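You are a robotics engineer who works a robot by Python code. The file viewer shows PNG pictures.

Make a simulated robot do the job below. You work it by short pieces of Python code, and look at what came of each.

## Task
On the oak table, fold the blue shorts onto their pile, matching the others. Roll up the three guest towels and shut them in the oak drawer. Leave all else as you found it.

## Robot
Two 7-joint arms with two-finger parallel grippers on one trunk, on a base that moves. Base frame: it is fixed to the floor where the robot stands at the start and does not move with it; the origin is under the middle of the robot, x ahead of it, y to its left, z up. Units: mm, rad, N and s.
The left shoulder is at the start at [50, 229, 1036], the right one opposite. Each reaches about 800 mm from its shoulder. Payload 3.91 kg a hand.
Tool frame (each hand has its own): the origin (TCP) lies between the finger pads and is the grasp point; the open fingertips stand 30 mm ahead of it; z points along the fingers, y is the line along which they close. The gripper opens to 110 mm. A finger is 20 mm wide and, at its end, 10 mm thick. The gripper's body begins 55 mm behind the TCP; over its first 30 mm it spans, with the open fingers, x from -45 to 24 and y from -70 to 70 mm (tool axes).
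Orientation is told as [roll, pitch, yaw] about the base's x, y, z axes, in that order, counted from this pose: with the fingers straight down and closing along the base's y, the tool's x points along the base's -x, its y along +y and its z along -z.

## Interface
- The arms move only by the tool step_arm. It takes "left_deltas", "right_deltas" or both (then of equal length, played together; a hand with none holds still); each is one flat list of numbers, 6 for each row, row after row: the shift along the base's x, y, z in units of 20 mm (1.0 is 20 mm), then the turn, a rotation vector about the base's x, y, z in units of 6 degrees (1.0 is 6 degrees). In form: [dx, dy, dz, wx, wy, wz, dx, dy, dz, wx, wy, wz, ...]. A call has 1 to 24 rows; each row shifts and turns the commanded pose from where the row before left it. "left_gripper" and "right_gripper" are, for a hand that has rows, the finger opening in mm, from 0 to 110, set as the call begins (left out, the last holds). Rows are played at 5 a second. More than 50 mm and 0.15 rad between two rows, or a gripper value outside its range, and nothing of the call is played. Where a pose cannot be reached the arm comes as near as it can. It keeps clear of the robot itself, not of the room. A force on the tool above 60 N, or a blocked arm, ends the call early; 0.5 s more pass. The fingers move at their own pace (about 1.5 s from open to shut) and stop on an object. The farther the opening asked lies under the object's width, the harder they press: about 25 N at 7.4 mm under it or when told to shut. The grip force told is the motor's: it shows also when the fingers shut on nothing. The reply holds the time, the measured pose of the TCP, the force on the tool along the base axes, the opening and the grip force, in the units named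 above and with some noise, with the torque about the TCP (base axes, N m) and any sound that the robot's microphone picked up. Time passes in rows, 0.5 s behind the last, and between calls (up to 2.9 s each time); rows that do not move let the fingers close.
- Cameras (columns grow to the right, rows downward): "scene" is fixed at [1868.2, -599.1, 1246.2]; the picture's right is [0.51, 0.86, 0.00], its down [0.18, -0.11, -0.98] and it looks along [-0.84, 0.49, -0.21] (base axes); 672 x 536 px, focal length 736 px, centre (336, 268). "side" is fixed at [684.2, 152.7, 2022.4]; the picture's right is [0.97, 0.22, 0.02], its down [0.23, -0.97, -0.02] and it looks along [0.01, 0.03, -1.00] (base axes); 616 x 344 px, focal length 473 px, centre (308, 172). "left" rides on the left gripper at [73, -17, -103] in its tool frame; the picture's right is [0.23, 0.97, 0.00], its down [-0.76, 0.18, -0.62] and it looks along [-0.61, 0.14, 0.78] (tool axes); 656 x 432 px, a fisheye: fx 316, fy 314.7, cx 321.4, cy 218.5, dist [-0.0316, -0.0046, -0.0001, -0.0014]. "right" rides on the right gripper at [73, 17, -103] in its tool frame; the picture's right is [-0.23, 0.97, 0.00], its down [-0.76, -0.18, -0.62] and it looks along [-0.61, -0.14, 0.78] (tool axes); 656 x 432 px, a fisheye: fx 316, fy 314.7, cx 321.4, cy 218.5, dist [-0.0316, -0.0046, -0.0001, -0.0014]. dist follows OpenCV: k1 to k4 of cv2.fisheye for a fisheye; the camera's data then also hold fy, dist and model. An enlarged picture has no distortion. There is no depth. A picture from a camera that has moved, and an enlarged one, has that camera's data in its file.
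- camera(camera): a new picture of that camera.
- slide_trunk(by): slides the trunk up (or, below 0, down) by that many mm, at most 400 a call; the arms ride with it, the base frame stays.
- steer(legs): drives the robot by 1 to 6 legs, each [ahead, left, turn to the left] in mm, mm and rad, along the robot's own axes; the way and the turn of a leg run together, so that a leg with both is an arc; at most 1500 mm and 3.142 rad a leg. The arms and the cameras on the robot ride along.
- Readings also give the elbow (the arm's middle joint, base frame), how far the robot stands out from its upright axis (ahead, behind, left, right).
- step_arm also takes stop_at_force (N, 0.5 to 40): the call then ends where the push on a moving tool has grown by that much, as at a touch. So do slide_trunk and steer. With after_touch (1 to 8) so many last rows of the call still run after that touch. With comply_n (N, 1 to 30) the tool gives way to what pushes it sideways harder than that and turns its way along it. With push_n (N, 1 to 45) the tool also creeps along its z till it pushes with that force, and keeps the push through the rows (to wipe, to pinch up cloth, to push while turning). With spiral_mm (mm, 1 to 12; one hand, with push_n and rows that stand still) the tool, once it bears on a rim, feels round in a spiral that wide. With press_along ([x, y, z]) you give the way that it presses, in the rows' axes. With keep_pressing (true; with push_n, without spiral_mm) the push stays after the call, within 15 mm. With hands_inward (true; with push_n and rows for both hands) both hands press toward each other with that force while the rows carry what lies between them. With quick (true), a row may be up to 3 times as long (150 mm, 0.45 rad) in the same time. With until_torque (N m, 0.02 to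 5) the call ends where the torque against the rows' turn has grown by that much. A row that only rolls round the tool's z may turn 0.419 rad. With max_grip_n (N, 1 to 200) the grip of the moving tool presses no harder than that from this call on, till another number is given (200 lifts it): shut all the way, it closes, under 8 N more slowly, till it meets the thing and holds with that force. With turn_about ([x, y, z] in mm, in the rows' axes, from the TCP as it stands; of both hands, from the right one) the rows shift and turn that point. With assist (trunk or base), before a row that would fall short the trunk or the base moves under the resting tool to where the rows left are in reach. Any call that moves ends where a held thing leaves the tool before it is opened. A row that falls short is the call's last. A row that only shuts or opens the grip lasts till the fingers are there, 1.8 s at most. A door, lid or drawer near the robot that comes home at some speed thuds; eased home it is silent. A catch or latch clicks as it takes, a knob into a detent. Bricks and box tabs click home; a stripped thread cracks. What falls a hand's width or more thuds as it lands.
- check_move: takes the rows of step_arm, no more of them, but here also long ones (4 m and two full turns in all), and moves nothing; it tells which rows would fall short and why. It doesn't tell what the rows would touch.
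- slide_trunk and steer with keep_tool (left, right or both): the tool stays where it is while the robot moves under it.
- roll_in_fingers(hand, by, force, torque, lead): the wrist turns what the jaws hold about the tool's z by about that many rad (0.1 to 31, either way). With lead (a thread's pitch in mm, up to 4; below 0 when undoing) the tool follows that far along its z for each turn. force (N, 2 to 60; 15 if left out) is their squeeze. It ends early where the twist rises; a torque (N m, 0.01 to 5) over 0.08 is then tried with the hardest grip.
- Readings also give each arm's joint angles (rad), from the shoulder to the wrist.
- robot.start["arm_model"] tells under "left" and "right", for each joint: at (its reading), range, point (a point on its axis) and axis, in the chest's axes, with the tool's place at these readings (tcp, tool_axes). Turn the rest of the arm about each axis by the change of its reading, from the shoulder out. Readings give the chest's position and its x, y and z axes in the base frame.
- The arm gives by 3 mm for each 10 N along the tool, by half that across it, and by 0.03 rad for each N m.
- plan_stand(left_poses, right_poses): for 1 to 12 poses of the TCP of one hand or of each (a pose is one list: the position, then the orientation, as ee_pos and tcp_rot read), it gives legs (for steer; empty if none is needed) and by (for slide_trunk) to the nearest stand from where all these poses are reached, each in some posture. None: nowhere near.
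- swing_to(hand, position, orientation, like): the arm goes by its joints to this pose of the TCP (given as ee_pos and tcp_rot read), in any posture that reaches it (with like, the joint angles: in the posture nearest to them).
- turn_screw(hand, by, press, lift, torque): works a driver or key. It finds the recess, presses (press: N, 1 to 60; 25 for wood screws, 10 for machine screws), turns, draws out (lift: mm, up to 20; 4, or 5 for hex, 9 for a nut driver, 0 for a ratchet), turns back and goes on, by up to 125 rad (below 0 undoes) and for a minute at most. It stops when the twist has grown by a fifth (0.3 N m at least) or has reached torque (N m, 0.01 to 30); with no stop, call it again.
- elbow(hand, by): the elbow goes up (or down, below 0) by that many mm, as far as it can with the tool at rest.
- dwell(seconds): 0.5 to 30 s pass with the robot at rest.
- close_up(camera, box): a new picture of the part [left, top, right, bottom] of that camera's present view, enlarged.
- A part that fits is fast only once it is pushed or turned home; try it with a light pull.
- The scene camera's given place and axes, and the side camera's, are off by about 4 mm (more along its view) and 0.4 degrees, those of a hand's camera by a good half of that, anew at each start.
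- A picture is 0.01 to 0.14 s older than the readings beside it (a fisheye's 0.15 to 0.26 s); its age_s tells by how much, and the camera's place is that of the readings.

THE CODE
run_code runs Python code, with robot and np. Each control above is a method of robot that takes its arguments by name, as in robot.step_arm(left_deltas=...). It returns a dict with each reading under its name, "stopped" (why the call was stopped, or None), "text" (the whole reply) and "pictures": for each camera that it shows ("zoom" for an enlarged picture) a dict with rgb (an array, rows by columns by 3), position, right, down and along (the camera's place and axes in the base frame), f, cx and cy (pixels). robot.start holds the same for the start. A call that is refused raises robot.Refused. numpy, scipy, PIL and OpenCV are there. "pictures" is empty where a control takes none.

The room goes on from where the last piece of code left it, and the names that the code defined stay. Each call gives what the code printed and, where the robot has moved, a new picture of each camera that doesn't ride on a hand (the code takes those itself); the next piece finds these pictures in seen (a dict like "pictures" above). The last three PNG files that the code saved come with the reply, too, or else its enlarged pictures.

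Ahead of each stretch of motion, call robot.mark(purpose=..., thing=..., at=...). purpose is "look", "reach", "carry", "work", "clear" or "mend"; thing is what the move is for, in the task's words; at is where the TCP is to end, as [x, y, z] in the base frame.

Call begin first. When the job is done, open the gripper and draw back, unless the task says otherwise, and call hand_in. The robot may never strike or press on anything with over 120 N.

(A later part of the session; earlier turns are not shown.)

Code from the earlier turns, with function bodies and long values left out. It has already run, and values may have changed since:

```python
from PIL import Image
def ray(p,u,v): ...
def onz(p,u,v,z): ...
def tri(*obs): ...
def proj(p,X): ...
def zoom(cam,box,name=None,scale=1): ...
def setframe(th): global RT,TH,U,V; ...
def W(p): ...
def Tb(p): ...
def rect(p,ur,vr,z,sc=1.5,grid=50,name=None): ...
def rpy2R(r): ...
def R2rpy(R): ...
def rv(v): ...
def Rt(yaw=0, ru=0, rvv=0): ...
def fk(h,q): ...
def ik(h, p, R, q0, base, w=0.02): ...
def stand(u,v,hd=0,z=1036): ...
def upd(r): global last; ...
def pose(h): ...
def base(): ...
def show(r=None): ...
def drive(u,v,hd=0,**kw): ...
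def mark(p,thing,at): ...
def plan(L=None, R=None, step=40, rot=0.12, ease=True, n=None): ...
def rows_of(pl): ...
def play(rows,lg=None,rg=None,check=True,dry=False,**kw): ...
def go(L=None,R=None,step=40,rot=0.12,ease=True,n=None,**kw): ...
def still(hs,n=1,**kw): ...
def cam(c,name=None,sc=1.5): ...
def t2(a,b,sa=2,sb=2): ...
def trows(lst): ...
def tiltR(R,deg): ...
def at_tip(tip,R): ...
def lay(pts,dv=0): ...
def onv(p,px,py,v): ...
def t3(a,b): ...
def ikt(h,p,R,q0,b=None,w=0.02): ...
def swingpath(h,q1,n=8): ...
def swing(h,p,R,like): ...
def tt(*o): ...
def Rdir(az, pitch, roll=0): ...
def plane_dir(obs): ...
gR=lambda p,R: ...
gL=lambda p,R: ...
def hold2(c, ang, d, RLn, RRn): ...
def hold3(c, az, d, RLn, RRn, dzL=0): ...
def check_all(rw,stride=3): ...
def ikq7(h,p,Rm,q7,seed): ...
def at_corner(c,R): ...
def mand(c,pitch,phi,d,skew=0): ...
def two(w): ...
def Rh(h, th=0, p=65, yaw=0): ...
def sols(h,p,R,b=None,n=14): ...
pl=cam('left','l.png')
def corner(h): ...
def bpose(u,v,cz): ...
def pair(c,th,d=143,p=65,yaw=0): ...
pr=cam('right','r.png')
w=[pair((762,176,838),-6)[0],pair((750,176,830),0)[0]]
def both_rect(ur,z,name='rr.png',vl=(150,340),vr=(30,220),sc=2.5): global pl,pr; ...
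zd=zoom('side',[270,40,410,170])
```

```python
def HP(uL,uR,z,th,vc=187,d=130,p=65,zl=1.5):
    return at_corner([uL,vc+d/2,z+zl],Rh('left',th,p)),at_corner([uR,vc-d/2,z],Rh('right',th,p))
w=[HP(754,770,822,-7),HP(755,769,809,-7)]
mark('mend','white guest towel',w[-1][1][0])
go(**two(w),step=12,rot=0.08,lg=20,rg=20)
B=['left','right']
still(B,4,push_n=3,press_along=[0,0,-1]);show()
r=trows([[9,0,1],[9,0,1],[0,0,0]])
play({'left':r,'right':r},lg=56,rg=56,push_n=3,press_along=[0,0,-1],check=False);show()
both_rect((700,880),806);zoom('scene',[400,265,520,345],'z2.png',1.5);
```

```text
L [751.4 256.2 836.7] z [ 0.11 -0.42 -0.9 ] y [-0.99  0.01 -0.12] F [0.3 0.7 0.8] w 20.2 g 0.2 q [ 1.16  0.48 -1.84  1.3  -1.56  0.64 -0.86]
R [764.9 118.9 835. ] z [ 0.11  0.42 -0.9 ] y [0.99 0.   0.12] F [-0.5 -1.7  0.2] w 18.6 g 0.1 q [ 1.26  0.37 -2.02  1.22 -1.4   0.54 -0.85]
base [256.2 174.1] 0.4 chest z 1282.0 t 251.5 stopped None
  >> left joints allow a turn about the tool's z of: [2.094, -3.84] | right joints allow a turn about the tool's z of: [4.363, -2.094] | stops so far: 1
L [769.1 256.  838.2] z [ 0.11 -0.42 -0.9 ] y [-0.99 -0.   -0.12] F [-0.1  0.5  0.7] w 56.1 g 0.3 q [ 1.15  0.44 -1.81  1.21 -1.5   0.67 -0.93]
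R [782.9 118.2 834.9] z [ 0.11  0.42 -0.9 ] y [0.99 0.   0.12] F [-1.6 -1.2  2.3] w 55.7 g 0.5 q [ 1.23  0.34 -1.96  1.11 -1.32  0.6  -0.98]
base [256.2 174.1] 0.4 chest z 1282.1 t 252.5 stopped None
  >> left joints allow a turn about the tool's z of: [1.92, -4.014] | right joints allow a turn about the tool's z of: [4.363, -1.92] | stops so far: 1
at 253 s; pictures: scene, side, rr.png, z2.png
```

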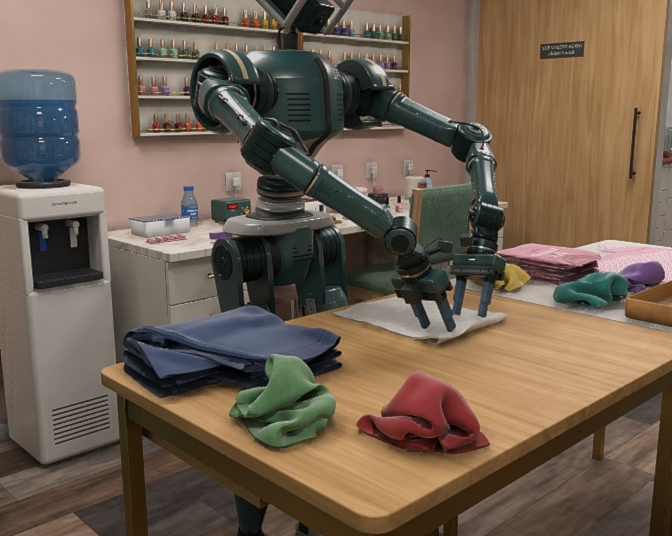

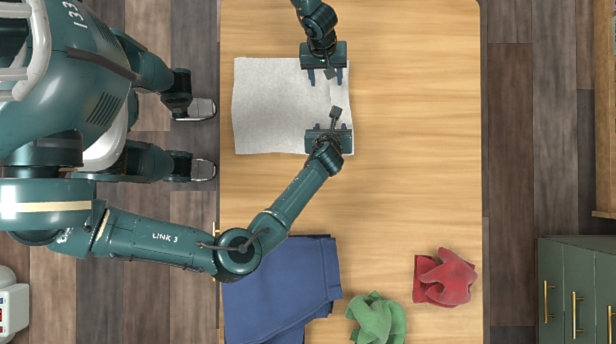

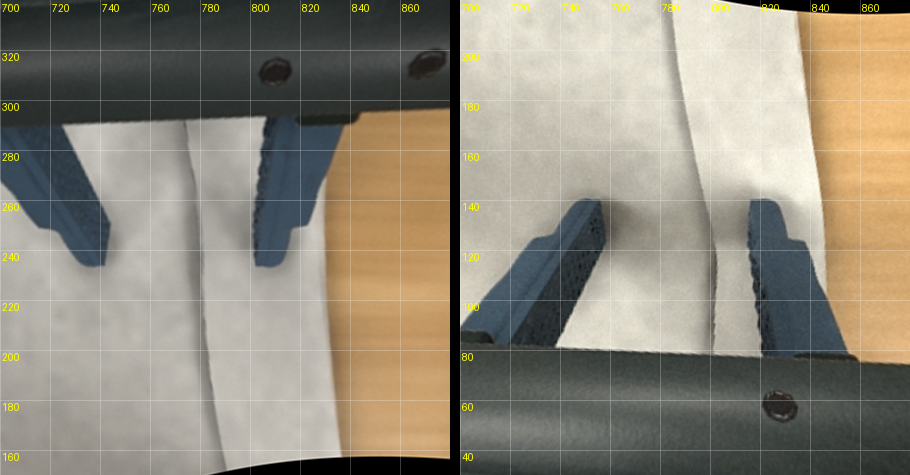

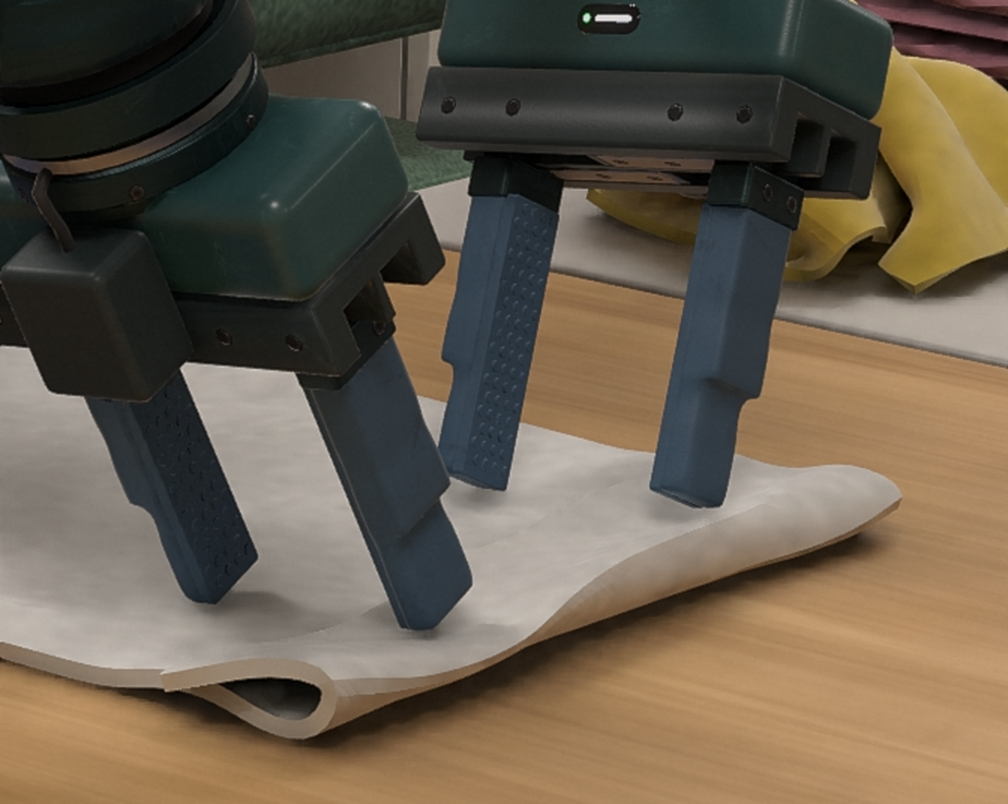

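```python
play({'left':trows([[4,0,-1.5],[4,0,0],[0,0,0]]),'right':trows([[1,0,0],[1,0,0],[0,0,0]])},lg=72,rg=60,check=False)
both_rect((720,900),806,'r0.png')
w=[HP(782,790,826,-4),HP(805,815,838,4)]
mark('reach','white guest towel',HP(825,835,805,15)[1][0])
go(**two(w),step=14,rot=0.08)
upd(robot.slide_trunk(by=-160,keep_tool='both'));show()
both_rect((720,900),807);zoom('scene',[400,265,530,345],'z2.png',1.5);
```

```text
L [806.9 255.1 869.4] z [-0.06 -0.42 -0.91] y [-1.    0.    0.07] F [ 0.2  0.3 -0.3] w 72.2 g 0.0 q [ 1.47  0.46 -1.66  1.22 -1.23  1.17 -0.9 ]
R [817.7 117.5 868.9] z [-0.06  0.42 -0.9 ] y [ 1.   -0.   -0.07] F [-1.4 -1.4 -0.7] w 59.8 g 0.0 q [ 1.55  0.38 -1.82  1.14 -1.08  1.1  -0.94]
base [256.2 174.1] 0.4 chest z 1122.4 t 257.9 stopped None
  >> stops so far: 1
at 258 s; pictures: scene, side, r0.png, rr.png, z2.png
```

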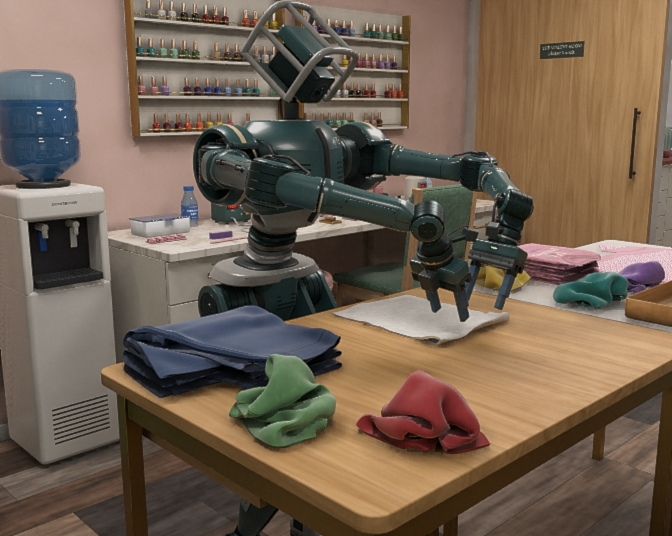

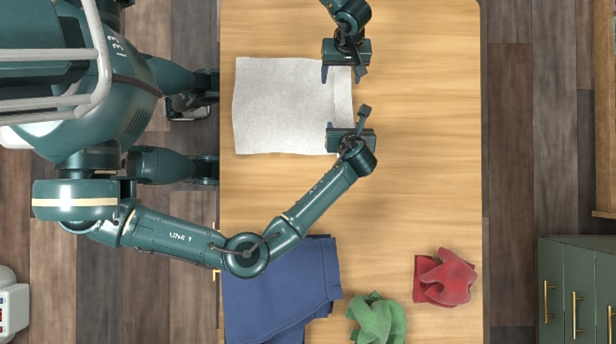

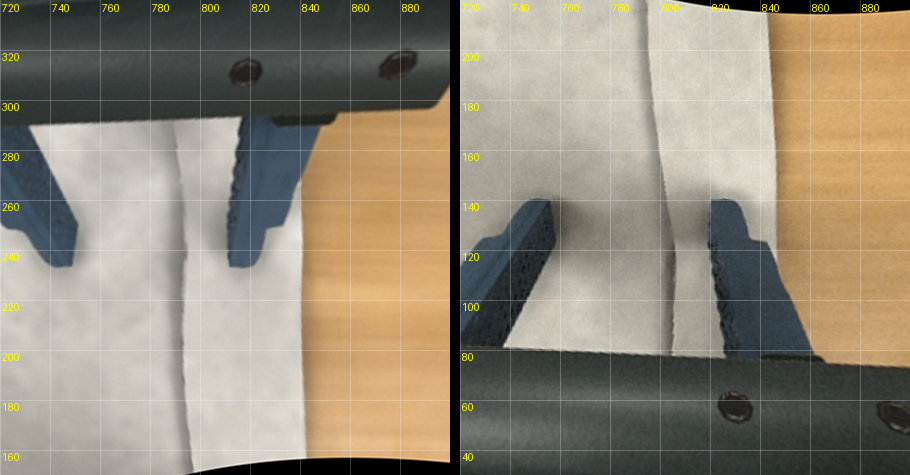

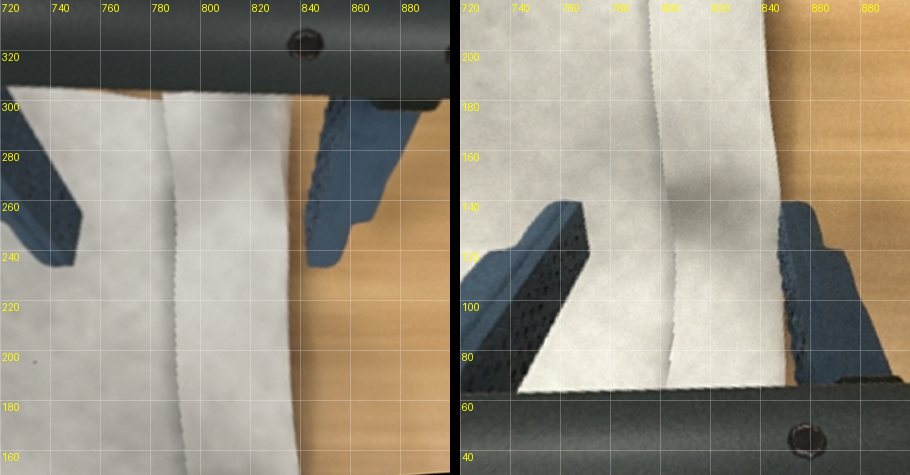

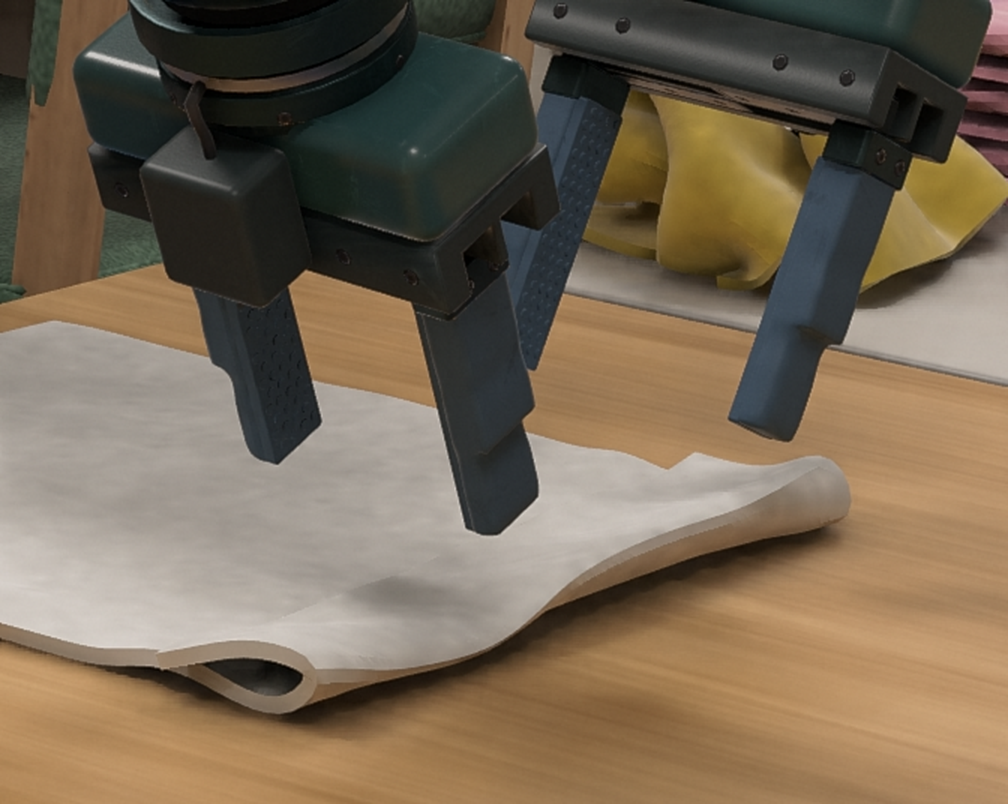

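```python
w=[HP(824,837,822,11),HP(825,838,807,12)]
mark('work','white guest towel',w[-1][1][0])
go(**two(w),step=12,rot=0.08,lg=34,rg=34)
still(B,3,push_n=4,press_along=[0,0,-1]);show()
zoom('scene',[410,275,530,345],'z1.png',1.5)
still(B,4,lg=0,rg=0,push_n=4,press_along=[0,0,-1]);show()
zoom('scene',[410,275,530,345],'z2.png',1.5);zoom('right',[220,60,420,240],'z3.png',1.2);
```

```text
L [830.7 255.9 834.3] z [-0.19 -0.43 -0.88] y [-0.98  0.    0.21] F [-0.1  0.4  1.3] w 34.0 g 0.1 q [ 1.38  0.27 -1.63  0.81 -1.13  1.33 -1.1 ]
R [843.9 118.6 832.7] z [-0.18  0.42 -0.89] y [ 0.98 -0.   -0.2 ] F [-1.3 -2.   1.2] w 33.8 g 0.1 q [ 1.43  0.17 -1.77  0.67 -0.99  1.3  -1.15]
base [256.2 174.1] 0.4 chest z 1122.4 t 260.4 stopped None
  >> left joints allow a turn about the tool's z of: [1.92, -4.189] | right joints allow a turn about the tool's z of: [4.363, -1.745] | stops so far: 1
L [830.4 255.5 838. ] z [-0.19 -0.43 -0.88] y [-0.98  0.    0.21] F [-1.1 -0.3  5.6] w 5.5 g 24.8 q [ 1.39  0.28 -1.63  0.81 -1.13  1.34 -1.1 ]
R [843.4 120.1 835.3] z [-0.18  0.43 -0.89] y [ 0.98 -0.   -0.2 ] F [-2.4 -0.8  3.8] w 4.1 g 25.2 q [ 1.43  0.16 -1.77  0.66 -0.98  1.31 -1.15]
base [256.2 174.1] 0.4 chest z 1122.4 t 261.8 stopped None
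  >> left joints allow a turn about the tool's z of: [1.92, -4.189] | right joints allow a turn about the tool's z of: [4.363, -1.745] | stops so far: 1
at 262 s; pictures: scene, side, z1.png, z2.png, z3.png
```

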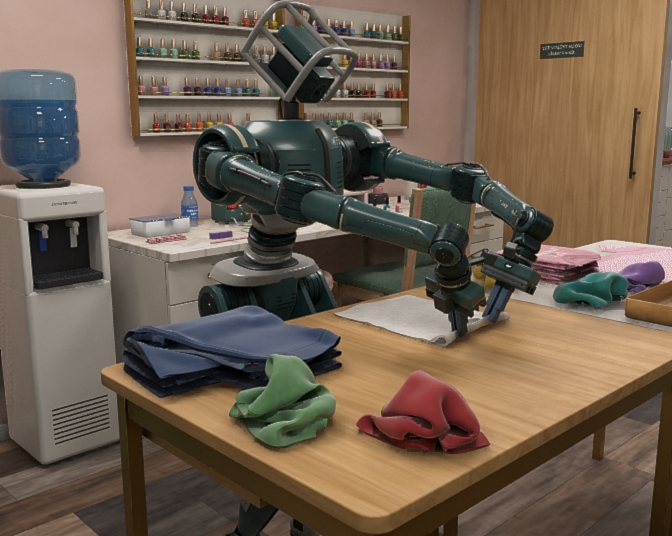

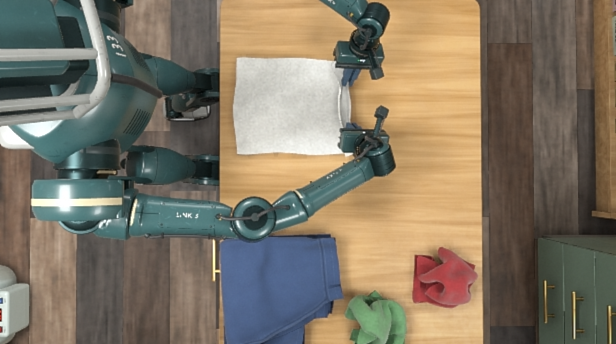

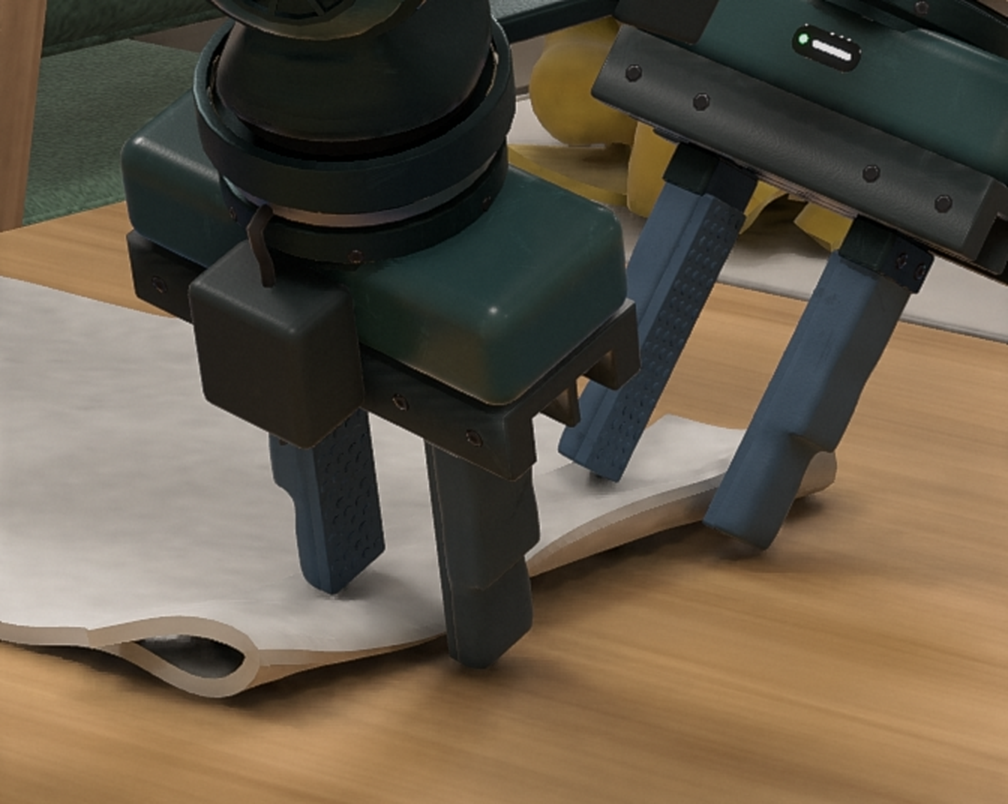

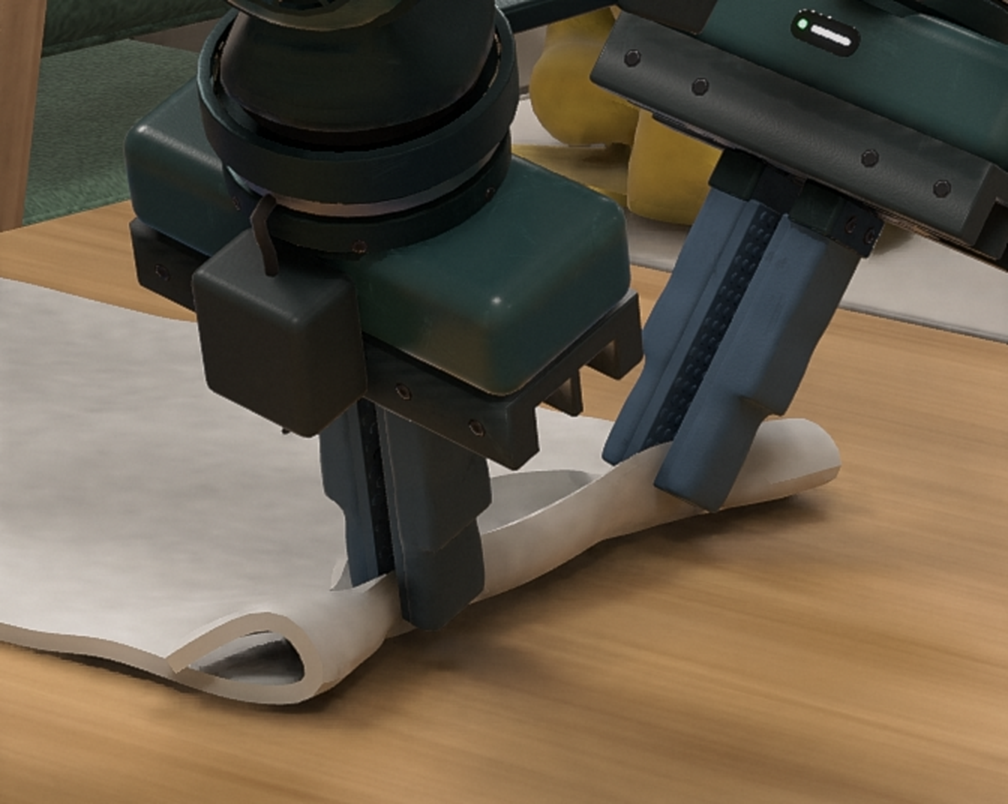

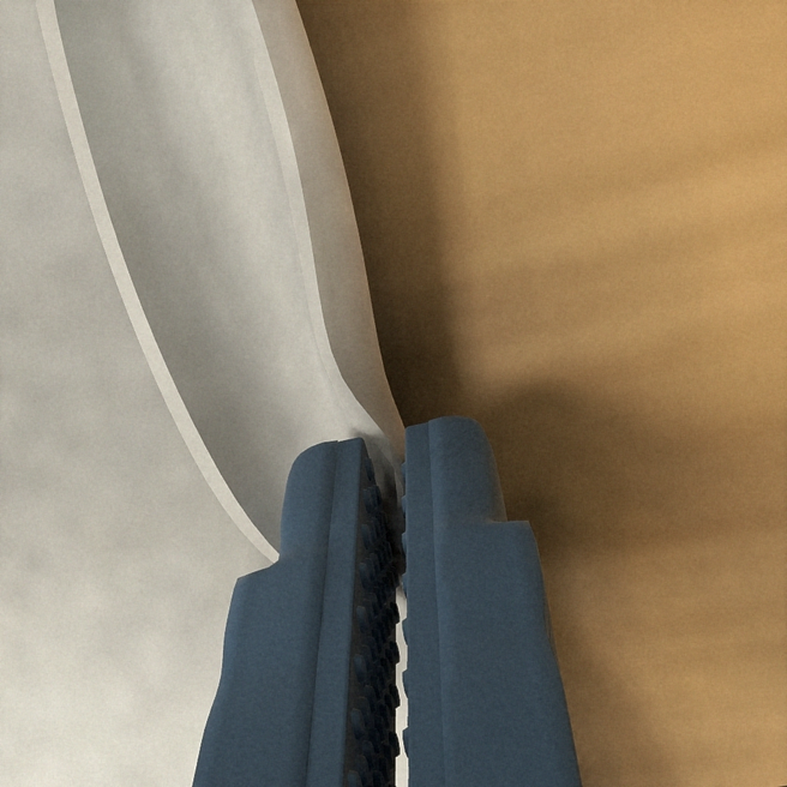

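```python
print(corner('left'),corner('right'))
w=[HP(821,833,826,1),HP(801,811,837,-17),HP(781,790,828,-30),HP(772,780,817,-35)]
mark('work','white guest towel',w[-1][1][0])
go(**two(w),step=12,rot=0.09);show()
zoom('scene',[400,270,530,345],'z2.png',1.5);zoom('right',[200,40,440,260],'z3.png',1.2);zoom('left',[200,40,440,260],'z1.png',1.2);
```

```text
[823.92 251.69 807.29] [836.95 123.85 804.56]
L [754.9 254.6 843. ] z [ 0.52 -0.42 -0.74] y [-0.82  0.   -0.57] F [ 0.2 -2.5  0.4] w 4.4 g 24.9 q [ 1.4   0.74 -1.81  1.92 -2.39  0.71 -0.15]
R [762.6 118.4 841.1] z [ 0.52  0.42 -0.74] y [ 0.82 -0.    0.57] F [0.9 1.7 0.4] w 3.9 g 24.5 q [ 1.56  0.62 -2.02  1.88 -2.44  0.64  0.07]
base [256.2 174.1] 0.4 chest z 1121.4 t 264.4 stopped None
  >> left joints allow a turn about the tool's z of: [3.84, -4.363] | right joints allow a turn about the tool's z of: [4.363, -3.84] | stops so far: 1
at 264 s; pictures: scene, side, z2.png, z3.png, z1.png
```

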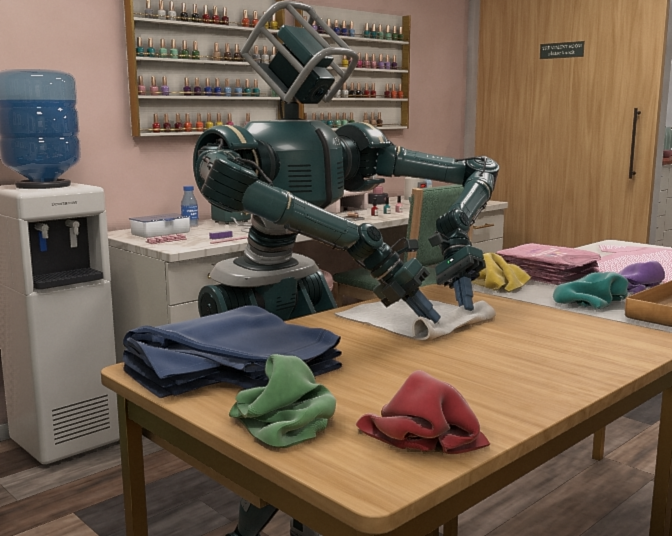

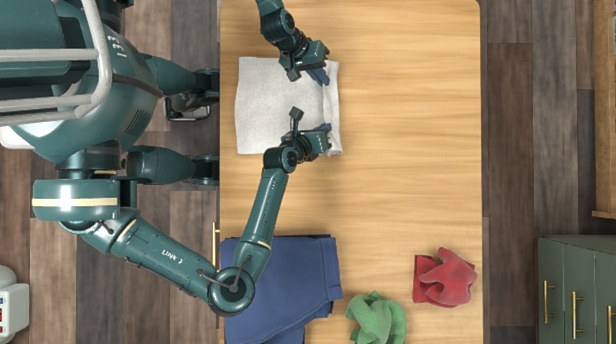

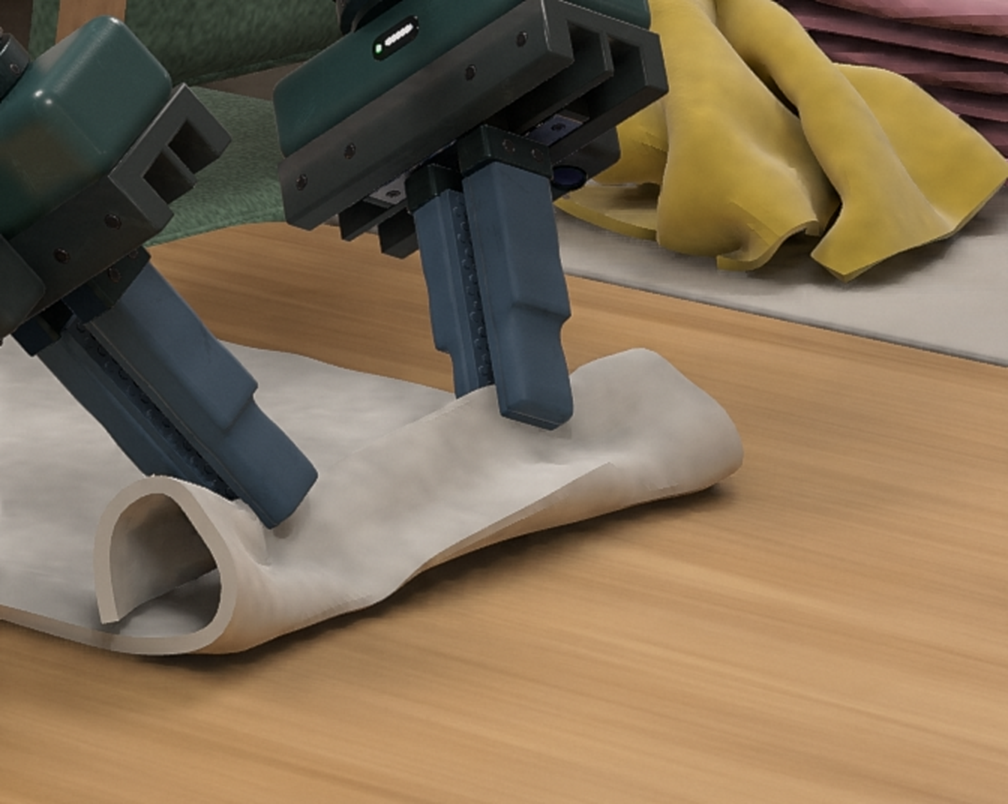

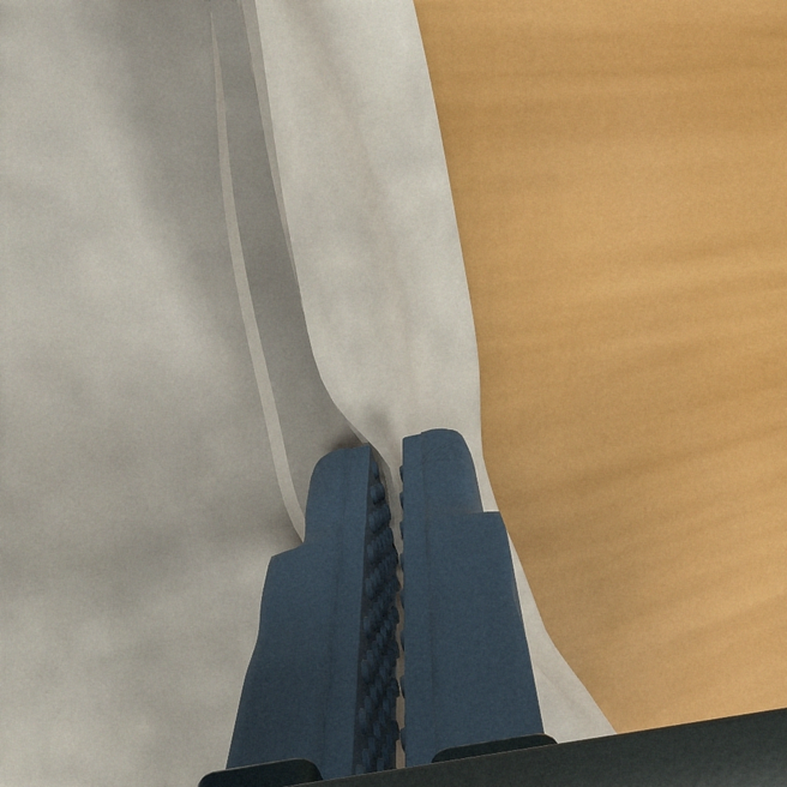

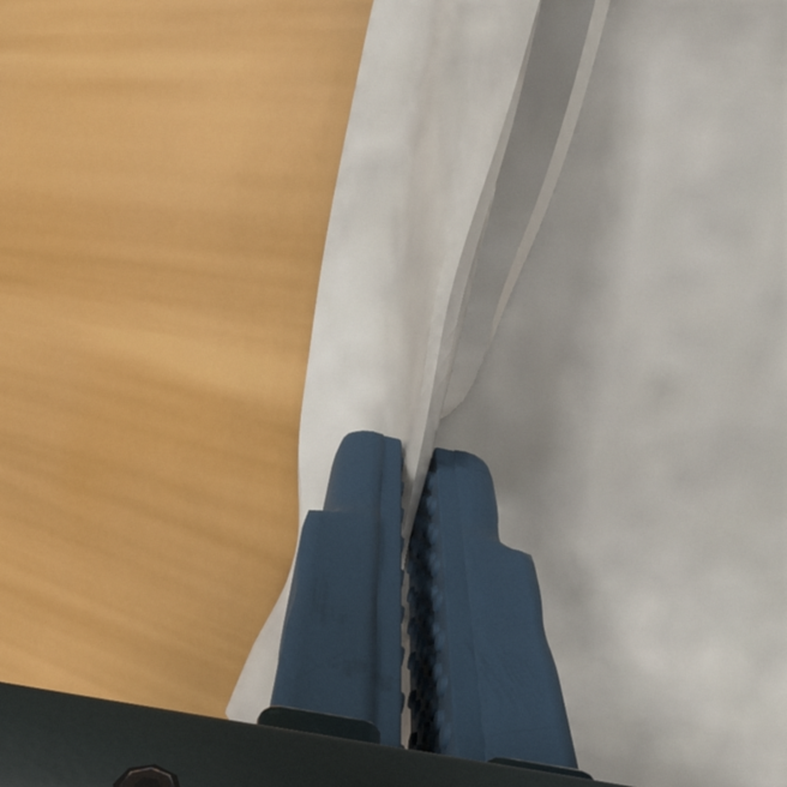

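```python
zd=zoom('side',[290,50,380,160]);rect(zd,(720,840),(40,340),812,3.2,20,'z1.png');
pr=cam('right','r.png',2);pl=cam('left','l.png',2)
```

```text
at 264 s; pictures: z1.png, r.png, l.png
```

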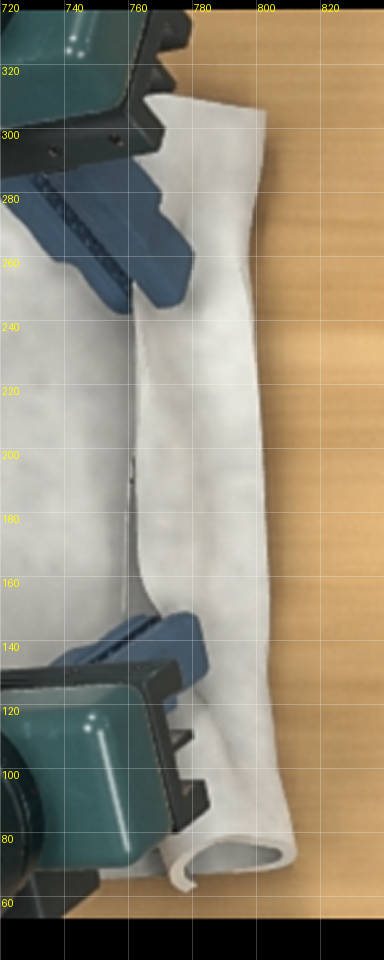

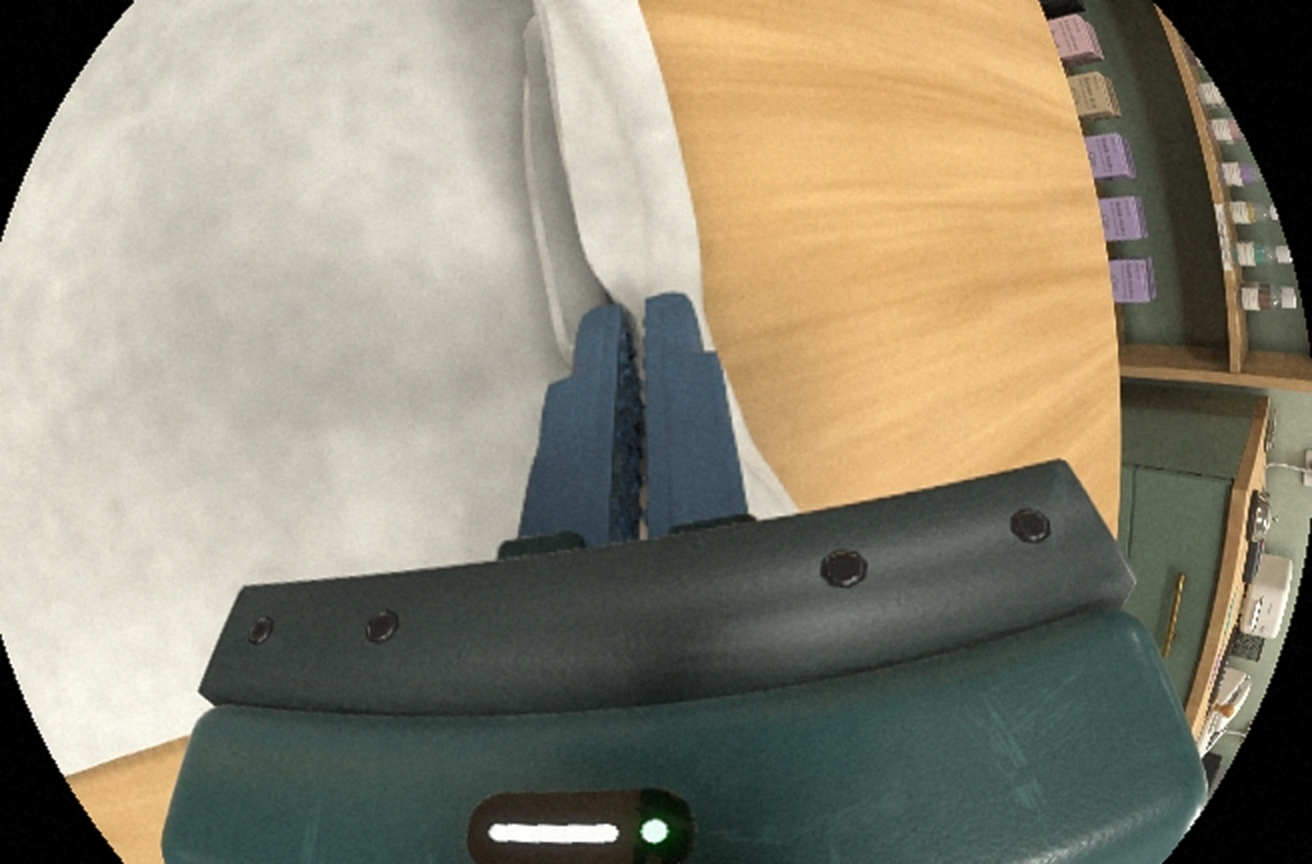

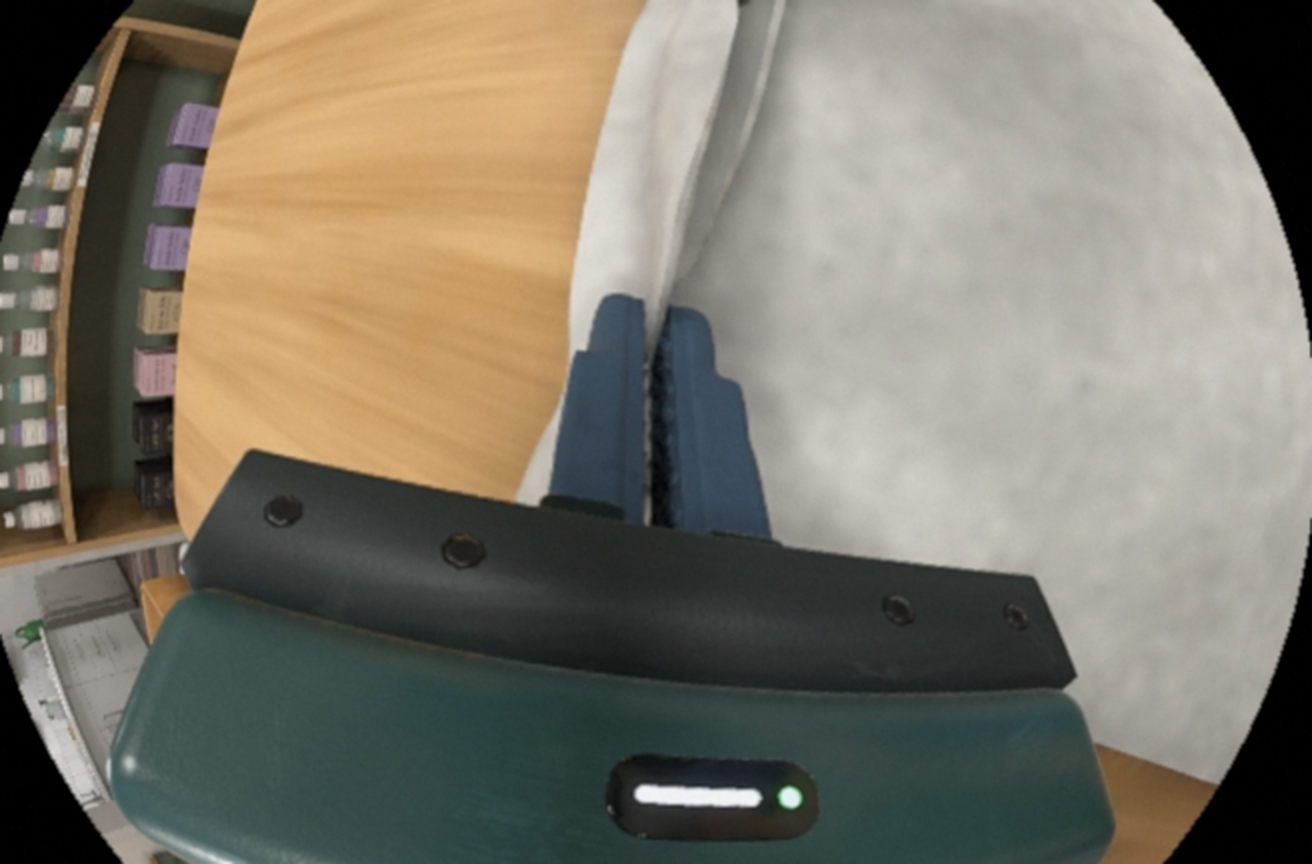

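```python
w=[HP(757,764,817,-46,d=128)]
go(**two(w),step=6,rot=0.06);show()
zoom('scene',[400,270,530,345],'z2.png',1.5);zd=zoom('side',[290,50,380,160]);rect(zd,(720,840),(40,340),812,3.2,20,'z1.png');pr=cam('right','r.png',1.5)
```

```text
L [734.7 254.9 839.8] z [ 0.66 -0.42 -0.63] y [-0.69 -0.   -0.72] F [ 0.5 -2.8 -0.1] w 4.4 g 25.3 q [ 1.23  0.79 -1.74  2.05 -2.84  0.8   0.03]
R [741.1 119.2 837.7] z [ 0.65  0.42 -0.63] y [0.7  0.   0.72] F [ 1.   2.  -0.1] w 3.9 g 25.1 q [ 1.35  0.69 -1.88  2.01 -2.86  0.8   0.17]
base [256.2 174.1] 0.4 chest z 1121.7 t 265.9 stopped None
  >> left joints allow a turn about the tool's z of: [3.142, -4.538] | right joints allow a turn about the tool's z of: [4.189, -3.142] | stops so far: 1
at 266 s; pictures: scene, side, z2.png, z1.png, r.png
```

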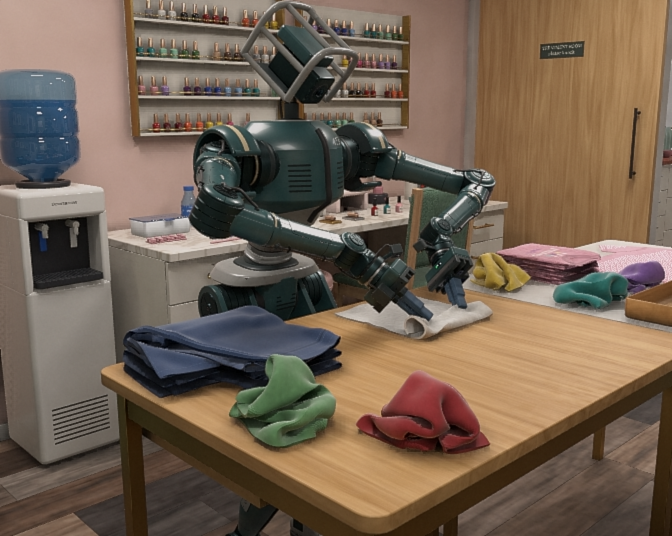

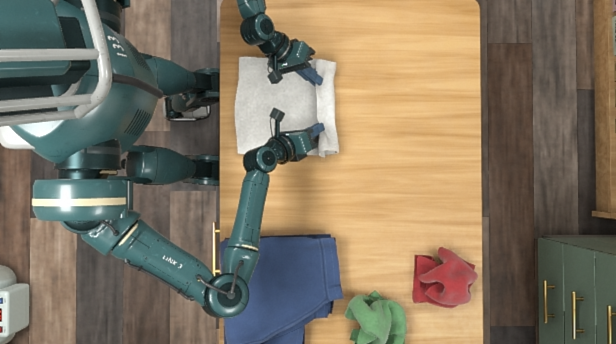

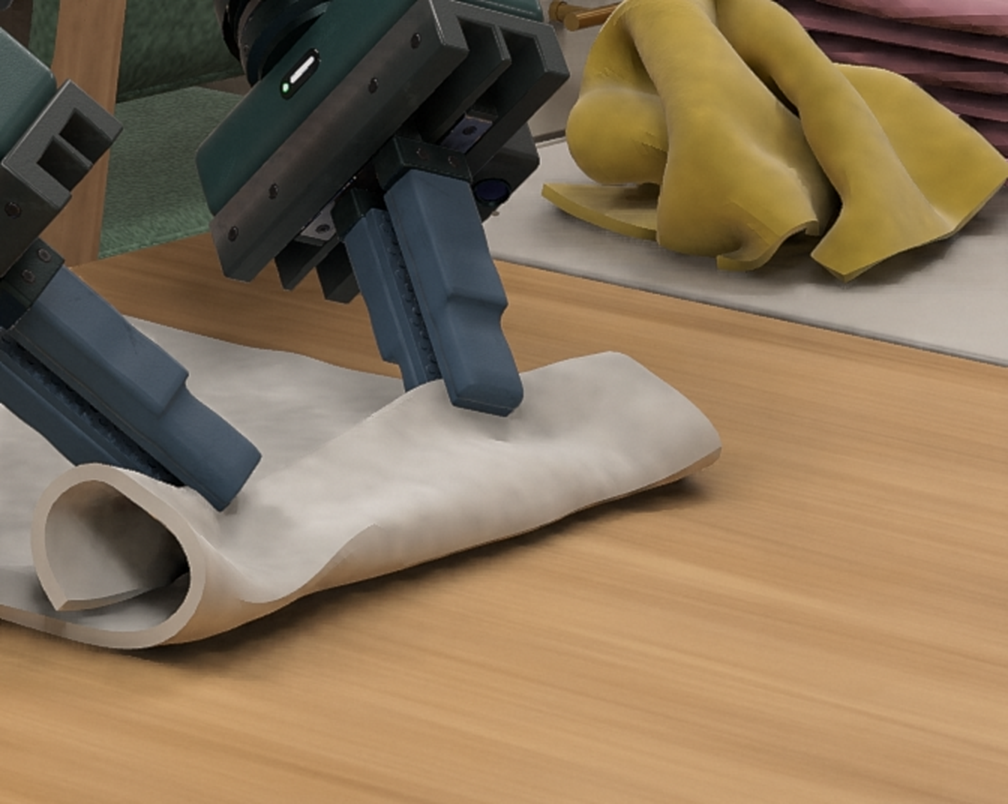

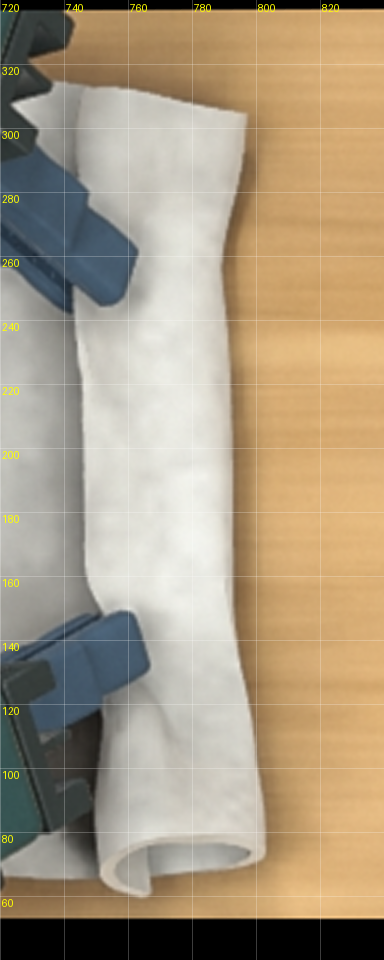

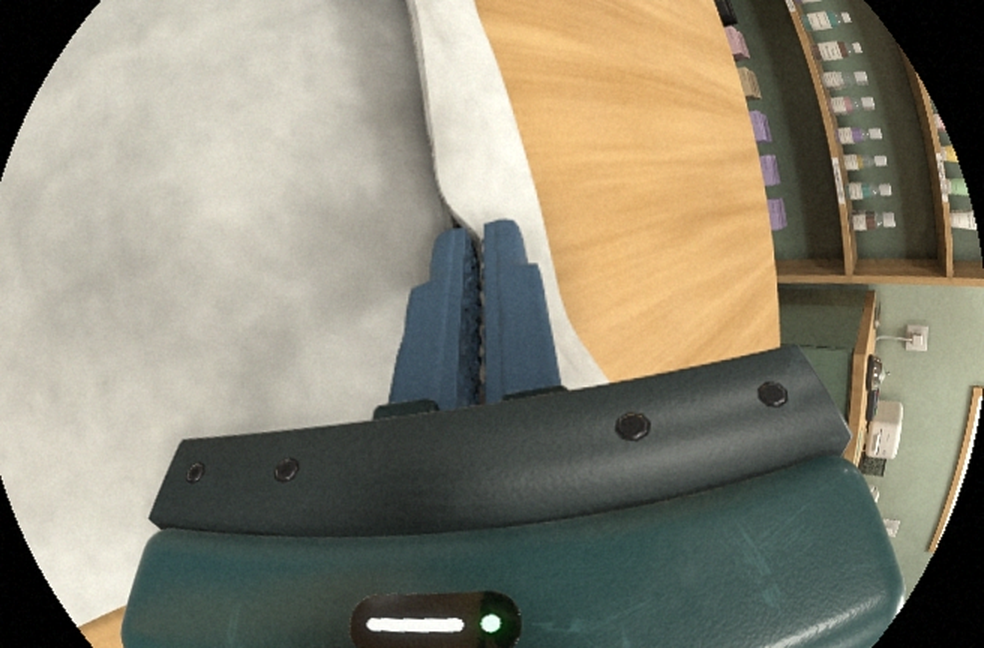

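```python
w=[HP(754,761,826,-42,d=128),HP(750,757,832,-33,d=128),HP(756,763,848,-18,d=128)]
mark('clear','white guest towel',w[-1][1][0])
go(**two(w),step=12,rot=0.1,lg=46,rg=46,ease=False);show()
zoom('scene',[385,270,515,345],'z2.png',1.5);zd=zoom('side',[290,50,380,160]);rect(zd,(700,840),(40,340),812,3.2,20,'z1.png');both_rect((690,850),812)
```

```text
L [746.2 255.5 878.6] z [ 0.28 -0.42 -0.86] y [-0.95  0.01 -0.31] F [ 0.   0.5 -0.7] w 45.8 g 0.2 q [ 1.56  0.71 -1.8   1.84 -1.75  0.82 -0.46]
R [753.8 118.  878.1] z [ 0.28  0.42 -0.86] y [0.95 0.   0.31] F [-0.2 -1.3 -0.7] w 45.8 g 0.0 q [ 1.66  0.61 -1.94  1.8  -1.72  0.73 -0.38]
base [256.2 174.1] 0.4 chest z 1121.3 t 267.7 stopped None
  >> left joints allow a turn about the tool's z of: [2.618, -3.491] | right joints allow a turn about the tool's z of: [3.491, -2.618] | stops so far: 1
at 268 s; pictures: scene, side, z2.png, z1.png, rr.png
```

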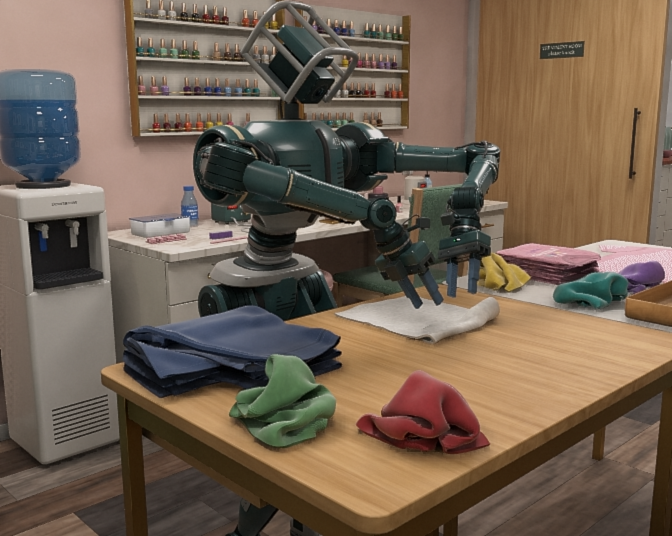

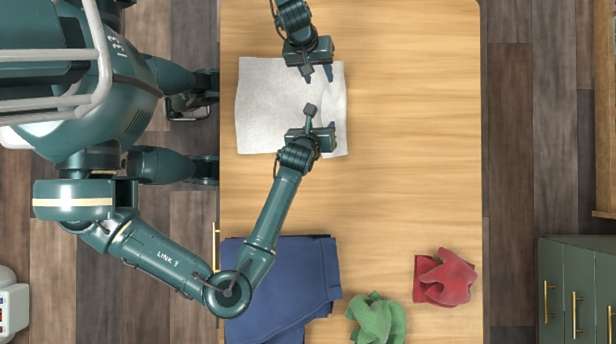

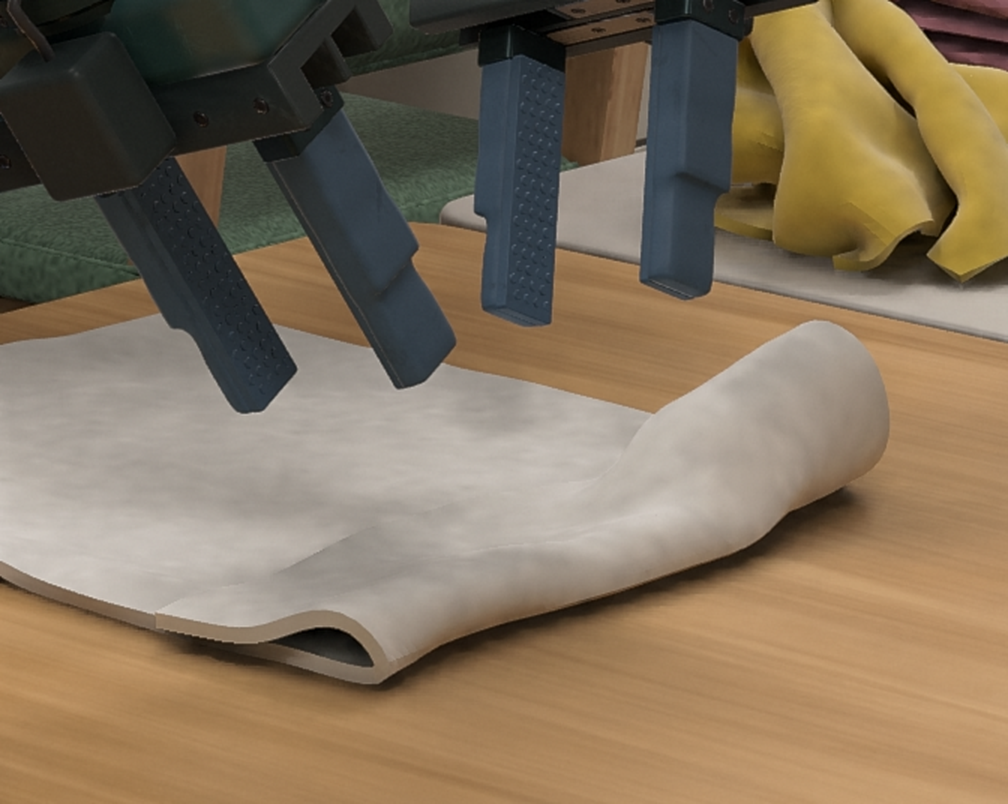

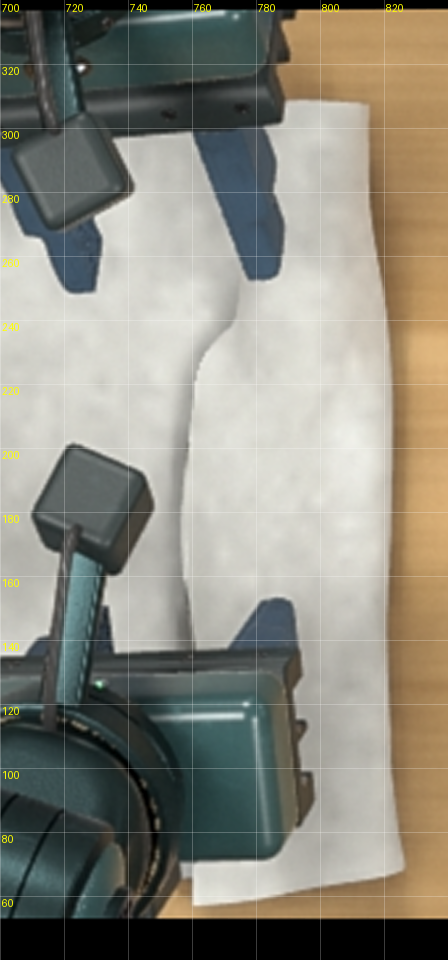

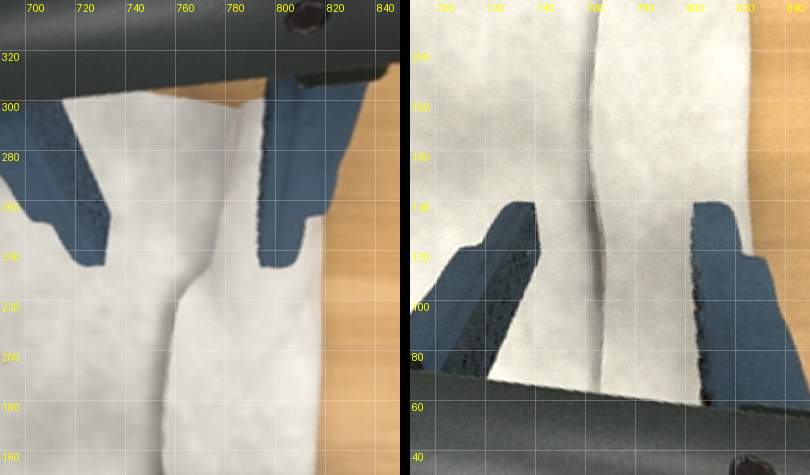

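```python
w=[HP(790,805,845,2),HP(799,813,831,10),HP(812,817,806,12)]
mark('mend','white guest towel',w[-1][1][0])
go(**two(w),step=14,rot=0.1,lg=40,rg=40)
still(B,2,push_n=4,press_along=[0,0,-1])
zoom('scene',[400,275,520,345],'z1.png',1.5)
still(B,4,lg=0,rg=0,push_n=4,press_along=[0,0,-1]);show();print(corner('left'),corner('right'))
zoom('scene',[400,275,520,345],'z2.png',1.5);both_rect((720,880),806)
```

```text
L [818.5 255.8 833.5] z [-0.19 -0.43 -0.89] y [-0.98 -0.01  0.21] F [ 0.9 -0.   3.6] w 10.3 g 25.4 q [ 1.4   0.32 -1.66  0.91 -1.12  1.3  -1.04]
R [823.7 118.8 834.6] z [-0.19  0.43 -0.88] y [ 0.98  0.   -0.21] F [-2.8 -0.9  4.4] w 4.8 g 24.9 q [ 1.43  0.26 -1.74  0.86 -1.04  1.26 -1.06]
base [256.2 174.1] 0.4 chest z 1121.3 t 273.4 stopped None
  >> left joints allow a turn about the tool's z of: [1.92, -4.189] | right joints allow a turn about the tool's z of: [4.363, -1.92] | stops so far: 1
[811.88 252.12 802.8 ] [817.11 122.72 803.91]
at 273 s; pictures: scene, side, z1.png, z2.png, rr.png
```

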